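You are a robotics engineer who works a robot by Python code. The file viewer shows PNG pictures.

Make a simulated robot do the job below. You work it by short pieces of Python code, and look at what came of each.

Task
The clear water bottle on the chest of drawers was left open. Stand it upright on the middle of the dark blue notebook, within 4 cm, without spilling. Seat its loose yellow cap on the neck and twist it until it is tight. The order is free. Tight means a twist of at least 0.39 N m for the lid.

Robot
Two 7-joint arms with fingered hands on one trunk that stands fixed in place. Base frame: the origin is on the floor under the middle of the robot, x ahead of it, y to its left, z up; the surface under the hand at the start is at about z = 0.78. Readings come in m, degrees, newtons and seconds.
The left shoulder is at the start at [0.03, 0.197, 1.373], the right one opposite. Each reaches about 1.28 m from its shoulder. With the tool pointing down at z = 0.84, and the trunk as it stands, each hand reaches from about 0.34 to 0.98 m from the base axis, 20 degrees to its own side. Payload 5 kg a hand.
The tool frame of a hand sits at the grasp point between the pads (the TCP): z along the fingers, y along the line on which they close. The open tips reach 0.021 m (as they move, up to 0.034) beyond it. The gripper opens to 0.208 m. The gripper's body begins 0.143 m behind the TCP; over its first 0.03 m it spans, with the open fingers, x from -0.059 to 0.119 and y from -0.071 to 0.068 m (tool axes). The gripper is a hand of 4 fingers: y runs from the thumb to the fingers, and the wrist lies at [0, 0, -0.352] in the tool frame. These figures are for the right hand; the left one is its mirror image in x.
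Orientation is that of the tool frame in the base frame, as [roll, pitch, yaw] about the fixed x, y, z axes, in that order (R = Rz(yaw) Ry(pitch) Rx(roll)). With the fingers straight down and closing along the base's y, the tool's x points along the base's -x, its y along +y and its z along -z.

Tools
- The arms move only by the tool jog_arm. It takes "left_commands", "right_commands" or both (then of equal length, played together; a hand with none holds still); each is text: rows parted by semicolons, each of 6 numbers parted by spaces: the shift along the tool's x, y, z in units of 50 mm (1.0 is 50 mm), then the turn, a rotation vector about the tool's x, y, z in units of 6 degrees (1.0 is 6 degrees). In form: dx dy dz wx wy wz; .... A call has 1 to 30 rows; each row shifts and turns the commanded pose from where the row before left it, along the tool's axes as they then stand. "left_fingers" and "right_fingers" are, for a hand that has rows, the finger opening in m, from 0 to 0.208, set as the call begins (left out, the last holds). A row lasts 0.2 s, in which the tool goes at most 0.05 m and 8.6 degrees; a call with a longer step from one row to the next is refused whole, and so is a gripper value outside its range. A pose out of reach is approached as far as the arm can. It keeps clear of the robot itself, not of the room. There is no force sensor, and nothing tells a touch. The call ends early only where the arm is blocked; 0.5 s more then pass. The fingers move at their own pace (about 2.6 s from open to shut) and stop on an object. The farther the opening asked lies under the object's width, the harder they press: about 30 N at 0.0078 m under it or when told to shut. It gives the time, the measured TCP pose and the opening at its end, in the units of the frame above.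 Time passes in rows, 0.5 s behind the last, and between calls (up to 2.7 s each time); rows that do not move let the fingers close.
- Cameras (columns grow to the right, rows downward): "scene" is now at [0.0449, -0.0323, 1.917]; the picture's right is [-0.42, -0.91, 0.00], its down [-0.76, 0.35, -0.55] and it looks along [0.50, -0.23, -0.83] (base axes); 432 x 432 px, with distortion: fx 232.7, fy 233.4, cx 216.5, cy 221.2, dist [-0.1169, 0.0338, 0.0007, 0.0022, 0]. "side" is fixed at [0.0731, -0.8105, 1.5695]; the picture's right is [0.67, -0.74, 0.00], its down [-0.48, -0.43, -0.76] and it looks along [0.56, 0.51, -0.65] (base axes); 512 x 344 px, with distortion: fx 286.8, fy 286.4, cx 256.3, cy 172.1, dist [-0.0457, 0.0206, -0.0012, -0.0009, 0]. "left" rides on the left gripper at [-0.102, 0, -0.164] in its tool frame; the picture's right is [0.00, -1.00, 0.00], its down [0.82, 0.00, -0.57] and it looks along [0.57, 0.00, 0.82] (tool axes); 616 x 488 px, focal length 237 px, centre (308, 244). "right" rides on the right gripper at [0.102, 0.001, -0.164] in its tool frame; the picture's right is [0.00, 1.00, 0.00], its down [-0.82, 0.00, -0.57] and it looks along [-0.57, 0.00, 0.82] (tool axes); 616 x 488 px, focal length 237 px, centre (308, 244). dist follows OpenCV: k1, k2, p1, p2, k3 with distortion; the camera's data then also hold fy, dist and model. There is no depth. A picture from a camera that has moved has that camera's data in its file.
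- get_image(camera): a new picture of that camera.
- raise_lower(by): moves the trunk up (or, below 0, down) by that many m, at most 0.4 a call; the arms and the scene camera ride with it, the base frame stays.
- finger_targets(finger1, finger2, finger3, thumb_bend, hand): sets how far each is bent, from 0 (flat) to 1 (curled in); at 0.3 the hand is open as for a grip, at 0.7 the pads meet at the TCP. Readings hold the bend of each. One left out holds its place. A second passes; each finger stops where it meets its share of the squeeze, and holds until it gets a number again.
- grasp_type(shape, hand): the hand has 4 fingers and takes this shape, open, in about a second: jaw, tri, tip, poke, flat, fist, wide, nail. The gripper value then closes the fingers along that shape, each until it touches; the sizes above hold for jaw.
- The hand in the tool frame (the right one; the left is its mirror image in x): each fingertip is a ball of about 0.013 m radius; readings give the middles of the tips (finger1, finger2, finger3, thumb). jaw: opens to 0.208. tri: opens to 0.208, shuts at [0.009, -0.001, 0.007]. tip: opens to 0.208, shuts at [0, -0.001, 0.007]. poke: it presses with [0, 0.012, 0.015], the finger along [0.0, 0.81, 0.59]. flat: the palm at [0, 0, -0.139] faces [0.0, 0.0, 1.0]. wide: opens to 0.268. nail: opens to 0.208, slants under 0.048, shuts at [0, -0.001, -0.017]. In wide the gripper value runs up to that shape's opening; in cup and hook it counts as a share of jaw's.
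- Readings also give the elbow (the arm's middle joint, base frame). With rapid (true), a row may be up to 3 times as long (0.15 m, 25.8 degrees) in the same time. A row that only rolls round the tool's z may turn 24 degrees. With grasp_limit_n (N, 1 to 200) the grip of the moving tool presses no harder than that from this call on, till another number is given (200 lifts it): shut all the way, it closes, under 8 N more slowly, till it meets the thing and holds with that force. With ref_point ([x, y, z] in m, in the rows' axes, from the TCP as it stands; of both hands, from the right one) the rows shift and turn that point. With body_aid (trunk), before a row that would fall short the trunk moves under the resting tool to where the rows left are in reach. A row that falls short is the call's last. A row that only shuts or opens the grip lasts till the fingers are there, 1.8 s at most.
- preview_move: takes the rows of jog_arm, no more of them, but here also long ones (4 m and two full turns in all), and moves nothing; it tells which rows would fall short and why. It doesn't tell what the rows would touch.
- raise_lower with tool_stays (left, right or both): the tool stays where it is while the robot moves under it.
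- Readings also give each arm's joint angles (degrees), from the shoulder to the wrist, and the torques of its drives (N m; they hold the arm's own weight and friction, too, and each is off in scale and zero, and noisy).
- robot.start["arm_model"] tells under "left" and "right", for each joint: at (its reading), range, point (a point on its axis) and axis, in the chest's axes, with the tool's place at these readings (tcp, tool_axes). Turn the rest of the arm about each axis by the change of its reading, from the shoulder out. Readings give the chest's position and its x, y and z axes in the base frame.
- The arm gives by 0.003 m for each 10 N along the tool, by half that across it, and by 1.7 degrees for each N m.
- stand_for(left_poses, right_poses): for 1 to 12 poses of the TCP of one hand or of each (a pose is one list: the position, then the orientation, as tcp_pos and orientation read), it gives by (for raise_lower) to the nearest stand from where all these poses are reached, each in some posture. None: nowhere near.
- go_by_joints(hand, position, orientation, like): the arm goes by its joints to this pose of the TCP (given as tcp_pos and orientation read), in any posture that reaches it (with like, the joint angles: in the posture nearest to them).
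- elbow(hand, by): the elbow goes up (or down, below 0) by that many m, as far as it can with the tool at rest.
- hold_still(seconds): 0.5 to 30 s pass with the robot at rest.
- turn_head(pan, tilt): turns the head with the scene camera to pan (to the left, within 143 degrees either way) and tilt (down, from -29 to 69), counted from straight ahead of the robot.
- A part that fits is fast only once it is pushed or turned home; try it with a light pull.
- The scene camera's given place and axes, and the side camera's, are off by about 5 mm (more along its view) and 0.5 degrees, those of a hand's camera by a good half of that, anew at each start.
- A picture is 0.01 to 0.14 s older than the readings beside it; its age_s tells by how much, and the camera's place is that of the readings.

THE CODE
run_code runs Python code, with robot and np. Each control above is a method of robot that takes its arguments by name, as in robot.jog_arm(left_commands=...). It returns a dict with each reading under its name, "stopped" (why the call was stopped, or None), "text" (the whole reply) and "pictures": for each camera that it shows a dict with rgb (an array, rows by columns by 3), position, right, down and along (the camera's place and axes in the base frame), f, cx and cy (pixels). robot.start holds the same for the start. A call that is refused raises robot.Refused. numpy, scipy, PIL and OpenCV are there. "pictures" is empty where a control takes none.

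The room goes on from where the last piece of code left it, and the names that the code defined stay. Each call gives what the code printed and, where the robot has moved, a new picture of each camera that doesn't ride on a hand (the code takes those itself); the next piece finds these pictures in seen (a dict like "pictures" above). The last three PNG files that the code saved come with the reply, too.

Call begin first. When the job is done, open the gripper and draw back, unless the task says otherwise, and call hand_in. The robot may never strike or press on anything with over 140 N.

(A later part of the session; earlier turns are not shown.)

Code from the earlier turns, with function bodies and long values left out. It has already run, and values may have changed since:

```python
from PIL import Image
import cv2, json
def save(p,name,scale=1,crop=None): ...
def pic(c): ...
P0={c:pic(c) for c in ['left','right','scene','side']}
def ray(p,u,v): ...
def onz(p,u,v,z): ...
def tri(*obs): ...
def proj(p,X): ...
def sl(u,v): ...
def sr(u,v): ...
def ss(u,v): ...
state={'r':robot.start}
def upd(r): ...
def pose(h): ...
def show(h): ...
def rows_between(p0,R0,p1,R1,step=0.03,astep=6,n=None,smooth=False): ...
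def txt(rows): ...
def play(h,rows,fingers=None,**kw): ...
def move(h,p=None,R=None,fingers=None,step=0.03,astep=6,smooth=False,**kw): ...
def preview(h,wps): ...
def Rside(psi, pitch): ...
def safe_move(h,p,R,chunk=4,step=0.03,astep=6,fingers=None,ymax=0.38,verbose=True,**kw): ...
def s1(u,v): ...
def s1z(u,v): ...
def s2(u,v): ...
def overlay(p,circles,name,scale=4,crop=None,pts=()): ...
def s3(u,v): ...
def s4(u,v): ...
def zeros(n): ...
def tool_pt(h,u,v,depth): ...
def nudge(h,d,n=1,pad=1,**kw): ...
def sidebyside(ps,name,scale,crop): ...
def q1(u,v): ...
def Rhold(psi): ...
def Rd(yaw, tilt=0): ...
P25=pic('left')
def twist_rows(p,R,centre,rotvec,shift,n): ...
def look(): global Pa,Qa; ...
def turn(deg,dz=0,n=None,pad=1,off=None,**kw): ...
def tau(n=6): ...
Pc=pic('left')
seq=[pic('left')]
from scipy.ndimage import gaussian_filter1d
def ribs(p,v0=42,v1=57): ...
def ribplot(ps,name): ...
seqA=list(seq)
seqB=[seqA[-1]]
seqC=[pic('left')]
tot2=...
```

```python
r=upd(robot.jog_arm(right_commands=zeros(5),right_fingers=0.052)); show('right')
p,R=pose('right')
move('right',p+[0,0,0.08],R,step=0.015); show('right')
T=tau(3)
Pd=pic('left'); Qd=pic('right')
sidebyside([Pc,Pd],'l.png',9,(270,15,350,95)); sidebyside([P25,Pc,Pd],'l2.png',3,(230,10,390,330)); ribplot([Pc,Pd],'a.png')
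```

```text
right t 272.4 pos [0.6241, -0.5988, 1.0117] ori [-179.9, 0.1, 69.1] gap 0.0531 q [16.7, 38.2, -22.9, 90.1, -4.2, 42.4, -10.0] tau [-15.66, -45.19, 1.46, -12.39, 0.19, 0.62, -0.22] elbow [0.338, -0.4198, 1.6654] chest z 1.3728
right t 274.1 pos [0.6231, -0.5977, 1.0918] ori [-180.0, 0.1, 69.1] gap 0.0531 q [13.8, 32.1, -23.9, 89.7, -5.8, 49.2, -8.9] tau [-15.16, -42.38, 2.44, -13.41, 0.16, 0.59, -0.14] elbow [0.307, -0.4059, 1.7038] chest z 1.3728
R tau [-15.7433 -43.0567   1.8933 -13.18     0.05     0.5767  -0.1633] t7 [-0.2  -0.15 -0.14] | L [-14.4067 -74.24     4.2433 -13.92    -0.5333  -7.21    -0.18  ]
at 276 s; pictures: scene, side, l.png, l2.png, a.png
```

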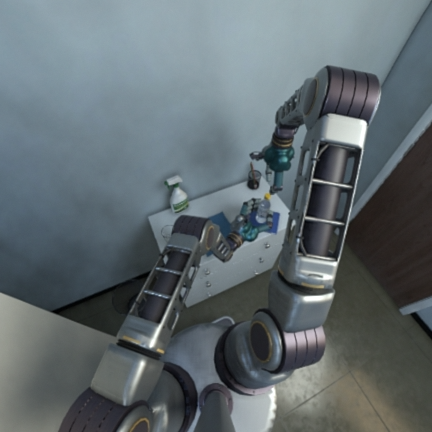

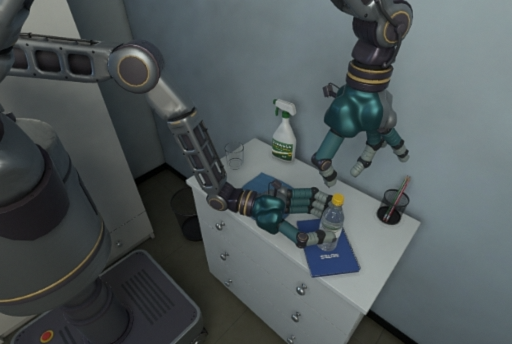

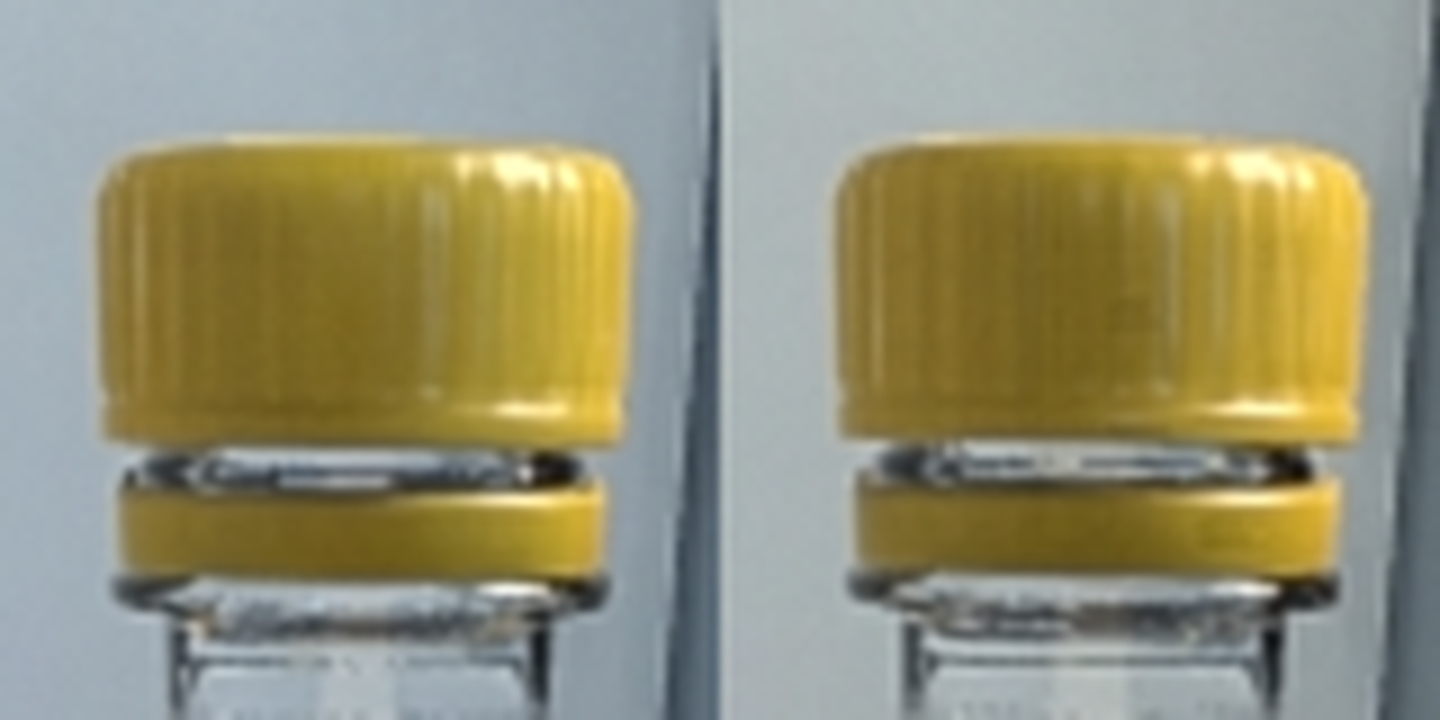

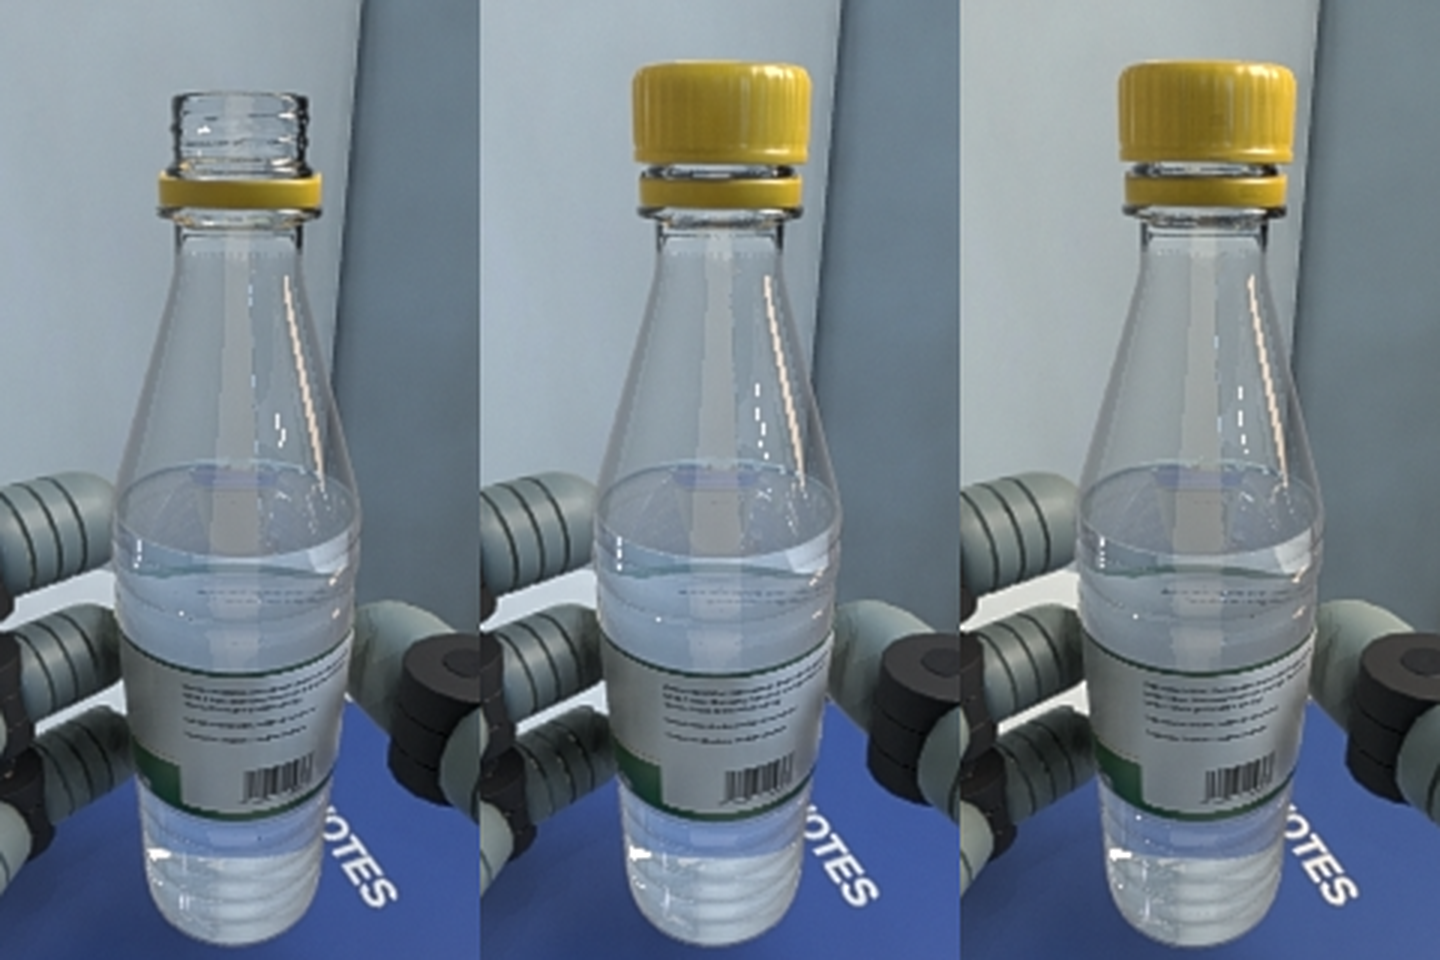

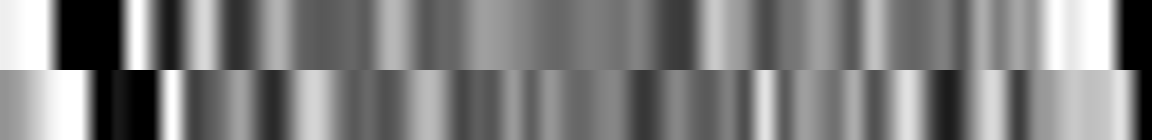

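```python
move('right',[0.62,-0.66,1.20],Rd(-60),step=0.03,astep=8,fingers=0.10)
r=upd(robot.jog_arm(left_commands=zeros(5),left_fingers=0.10))
p,R=pose('left')
move('left',p-0.09*R.apply([0,0,1]),R,step=0.02); show('left')
Pe=pic('left')
move('left',[0.58,-0.42,1.04],Rside(-60,15),step=0.03)
safe_move('left',[0.66,-0.12,1.12],Rside(-35,25),chunk=8,step=0.04)
move('right',[0.60,-0.62,1.22],Rd(0),step=0.03,astep=8)
upd(robot.grasp_type(shape='jaw',hand='right'))
upd(robot.hold_still(seconds=2))
Qe=pic('right'); Se=pic('side')
save(Pe,'l.png',1.5); save(Qe,'r.png',2); sidebyside([P0['side'],Se],'s.png',3,(170,80,440,320))
```

```text
left t 281.2 pos [0.586, -0.514, 0.8912] ori [176.0, 86.6, 111.2] gap 0.0989 q [-37.3, 99.7, -9.1, 88.0, -26.0, -79.8, 85.7] tau [-12.93, -69.74, 4.42, -9.16, -0.65, -7.71, -0.08] elbow [0.4022, -0.106, 1.3491] chest z 1.367
[0.6594, -0.1202, 1.1212] [0.3535, 0.0971, 1.7101] [-35.2, 48.8, -22.1, 139.8, -14.4, -64.5, 87.7]
at 290 s; pictures: scene, side, l.png, r.png, s.png
```

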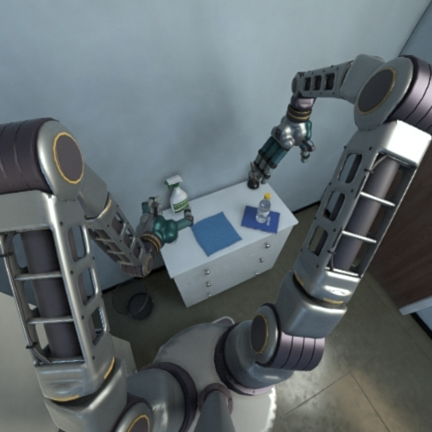

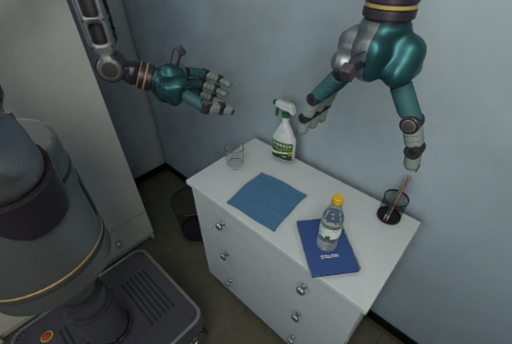

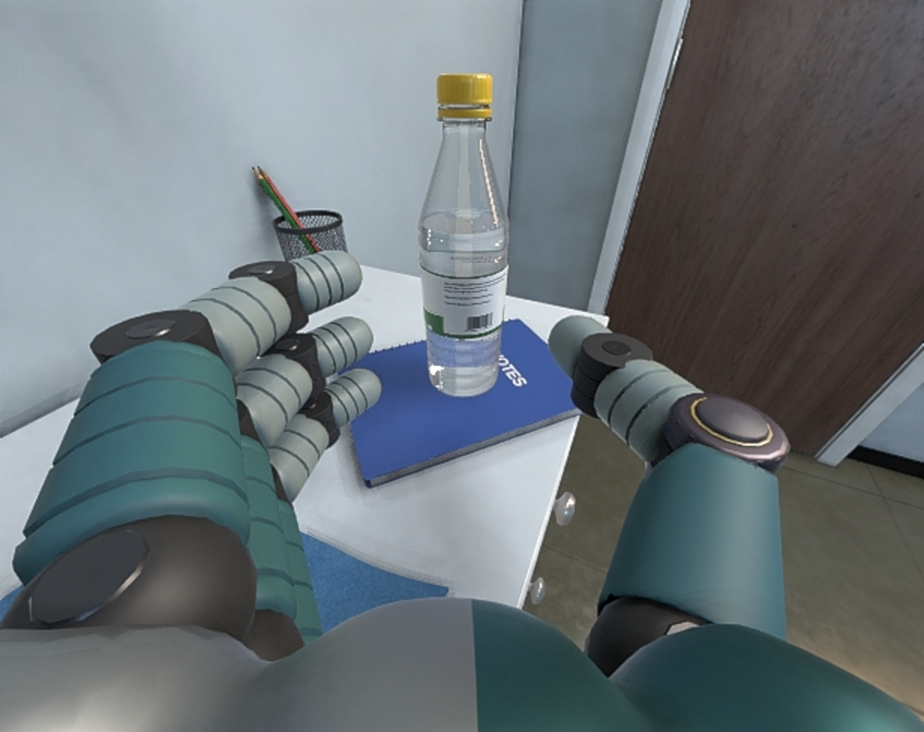

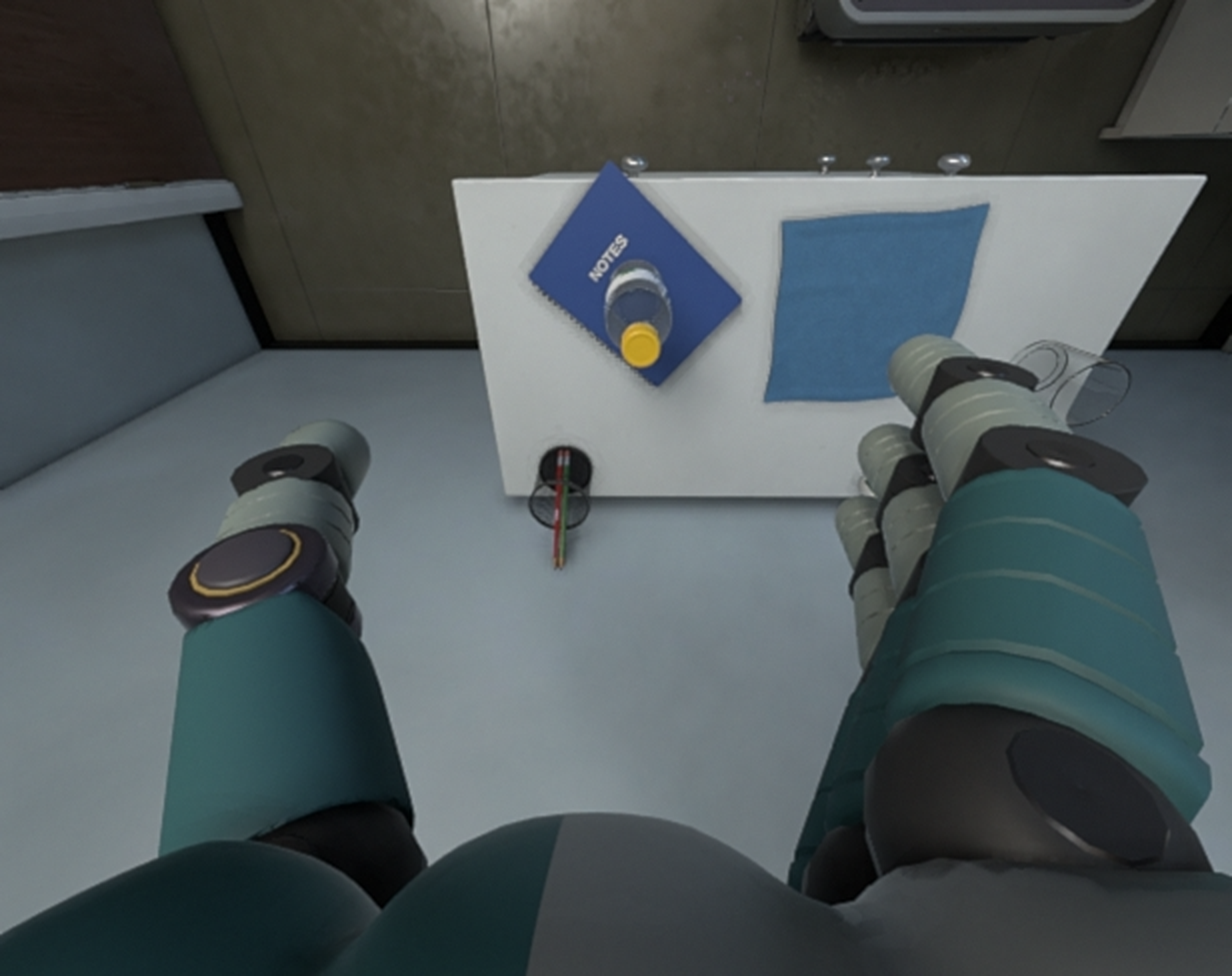

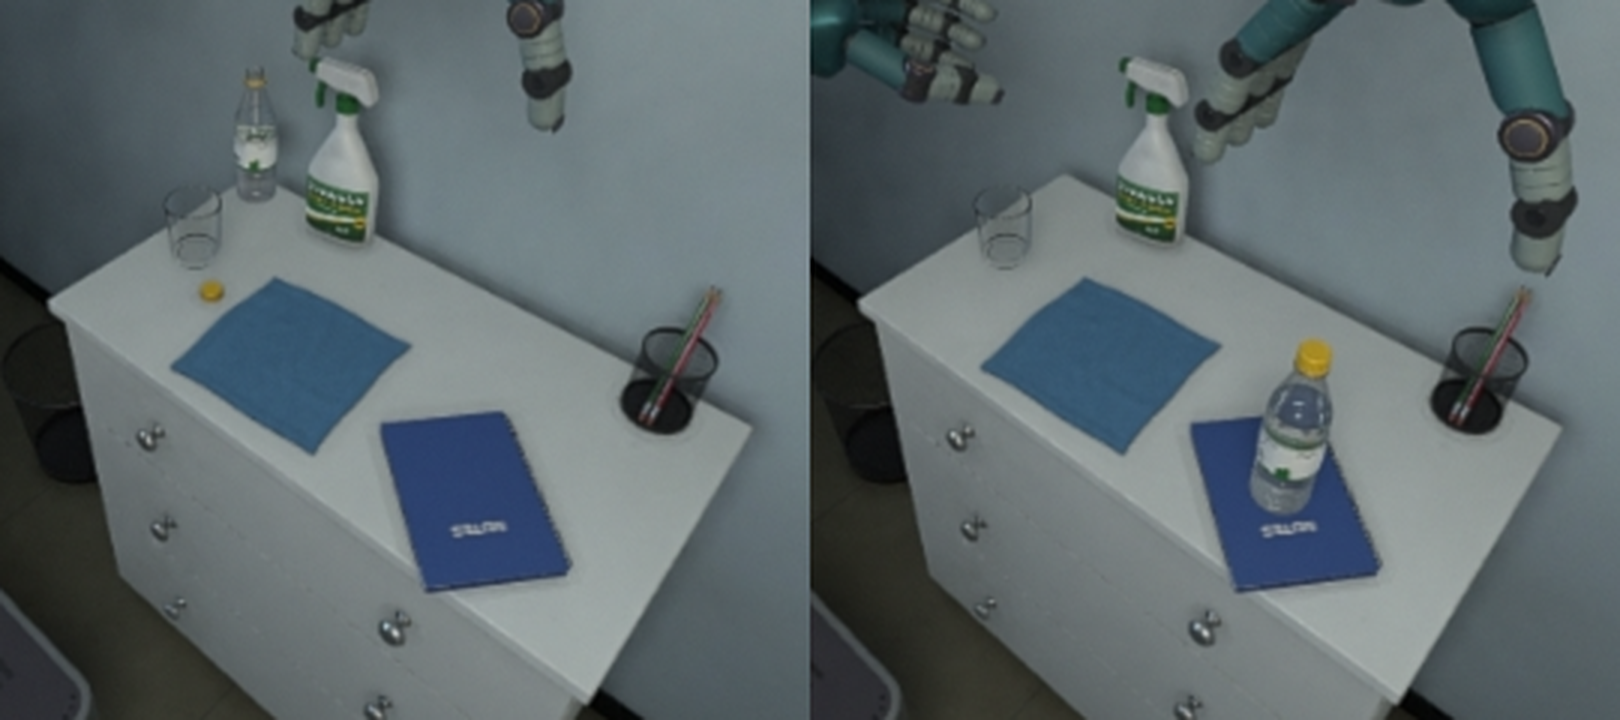

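```python
cn=np.array([onz(Qe,u/2,v/2,0.793) for u,v in [(611,160),(742,299),(657,385),(529,276)]]); mid=cn.mean(0)
top=tri((Qe,641/2,348/2),(Pe,465/1.5,77/1.5))
print(cn,mid,top,'offset',np.linalg.norm(top[0][:2]-mid[:2]))
show('left'); show('right')
```

```text
[[ 0.5025 -0.6273  0.793 ]
 [ 0.6398 -0.4729  0.793 ]
 [ 0.7482 -0.5696  0.793 ]
 [ 0.6129 -0.7243  0.793 ]] [ 0.6259 -0.5985  0.793 ] (array([ 0.6253, -0.6014,  1.0081]), array([0.0002, 0.0002])) offset 0.0028931904755592095
left t 290.1 pos [0.6598, -0.1208, 1.1205] ori [-179.4, 65.0, 145.8] gap 0.099 q [-35.1, 48.6, -22.1, 139.7, -14.6, -64.1, 87.8] tau [-12.9, -49.91, 1.7, -8.36, -0.51, -6.77, -0.29] elbow [0.3537, 0.103, 1.7122] chest z 1.3701
right t 290.1 pos [0.6009, -0.6175, 1.2202] ori [-179.6, 0.3, 179.9] gap 0.2078 q [28.6, 21.4, -1.4, 86.6, -19.2, 62.4, -112.3] tau [-13.96, -42.68, 7.22, -13.66, 0.22, 0.81, -0.16] elbow [0.2173, -0.4444, 1.7407] chest z 1.3701
at 290 s; pictures: none, as the robot has not moved
```

Request:
hand_in()

```text
Handed in.
```

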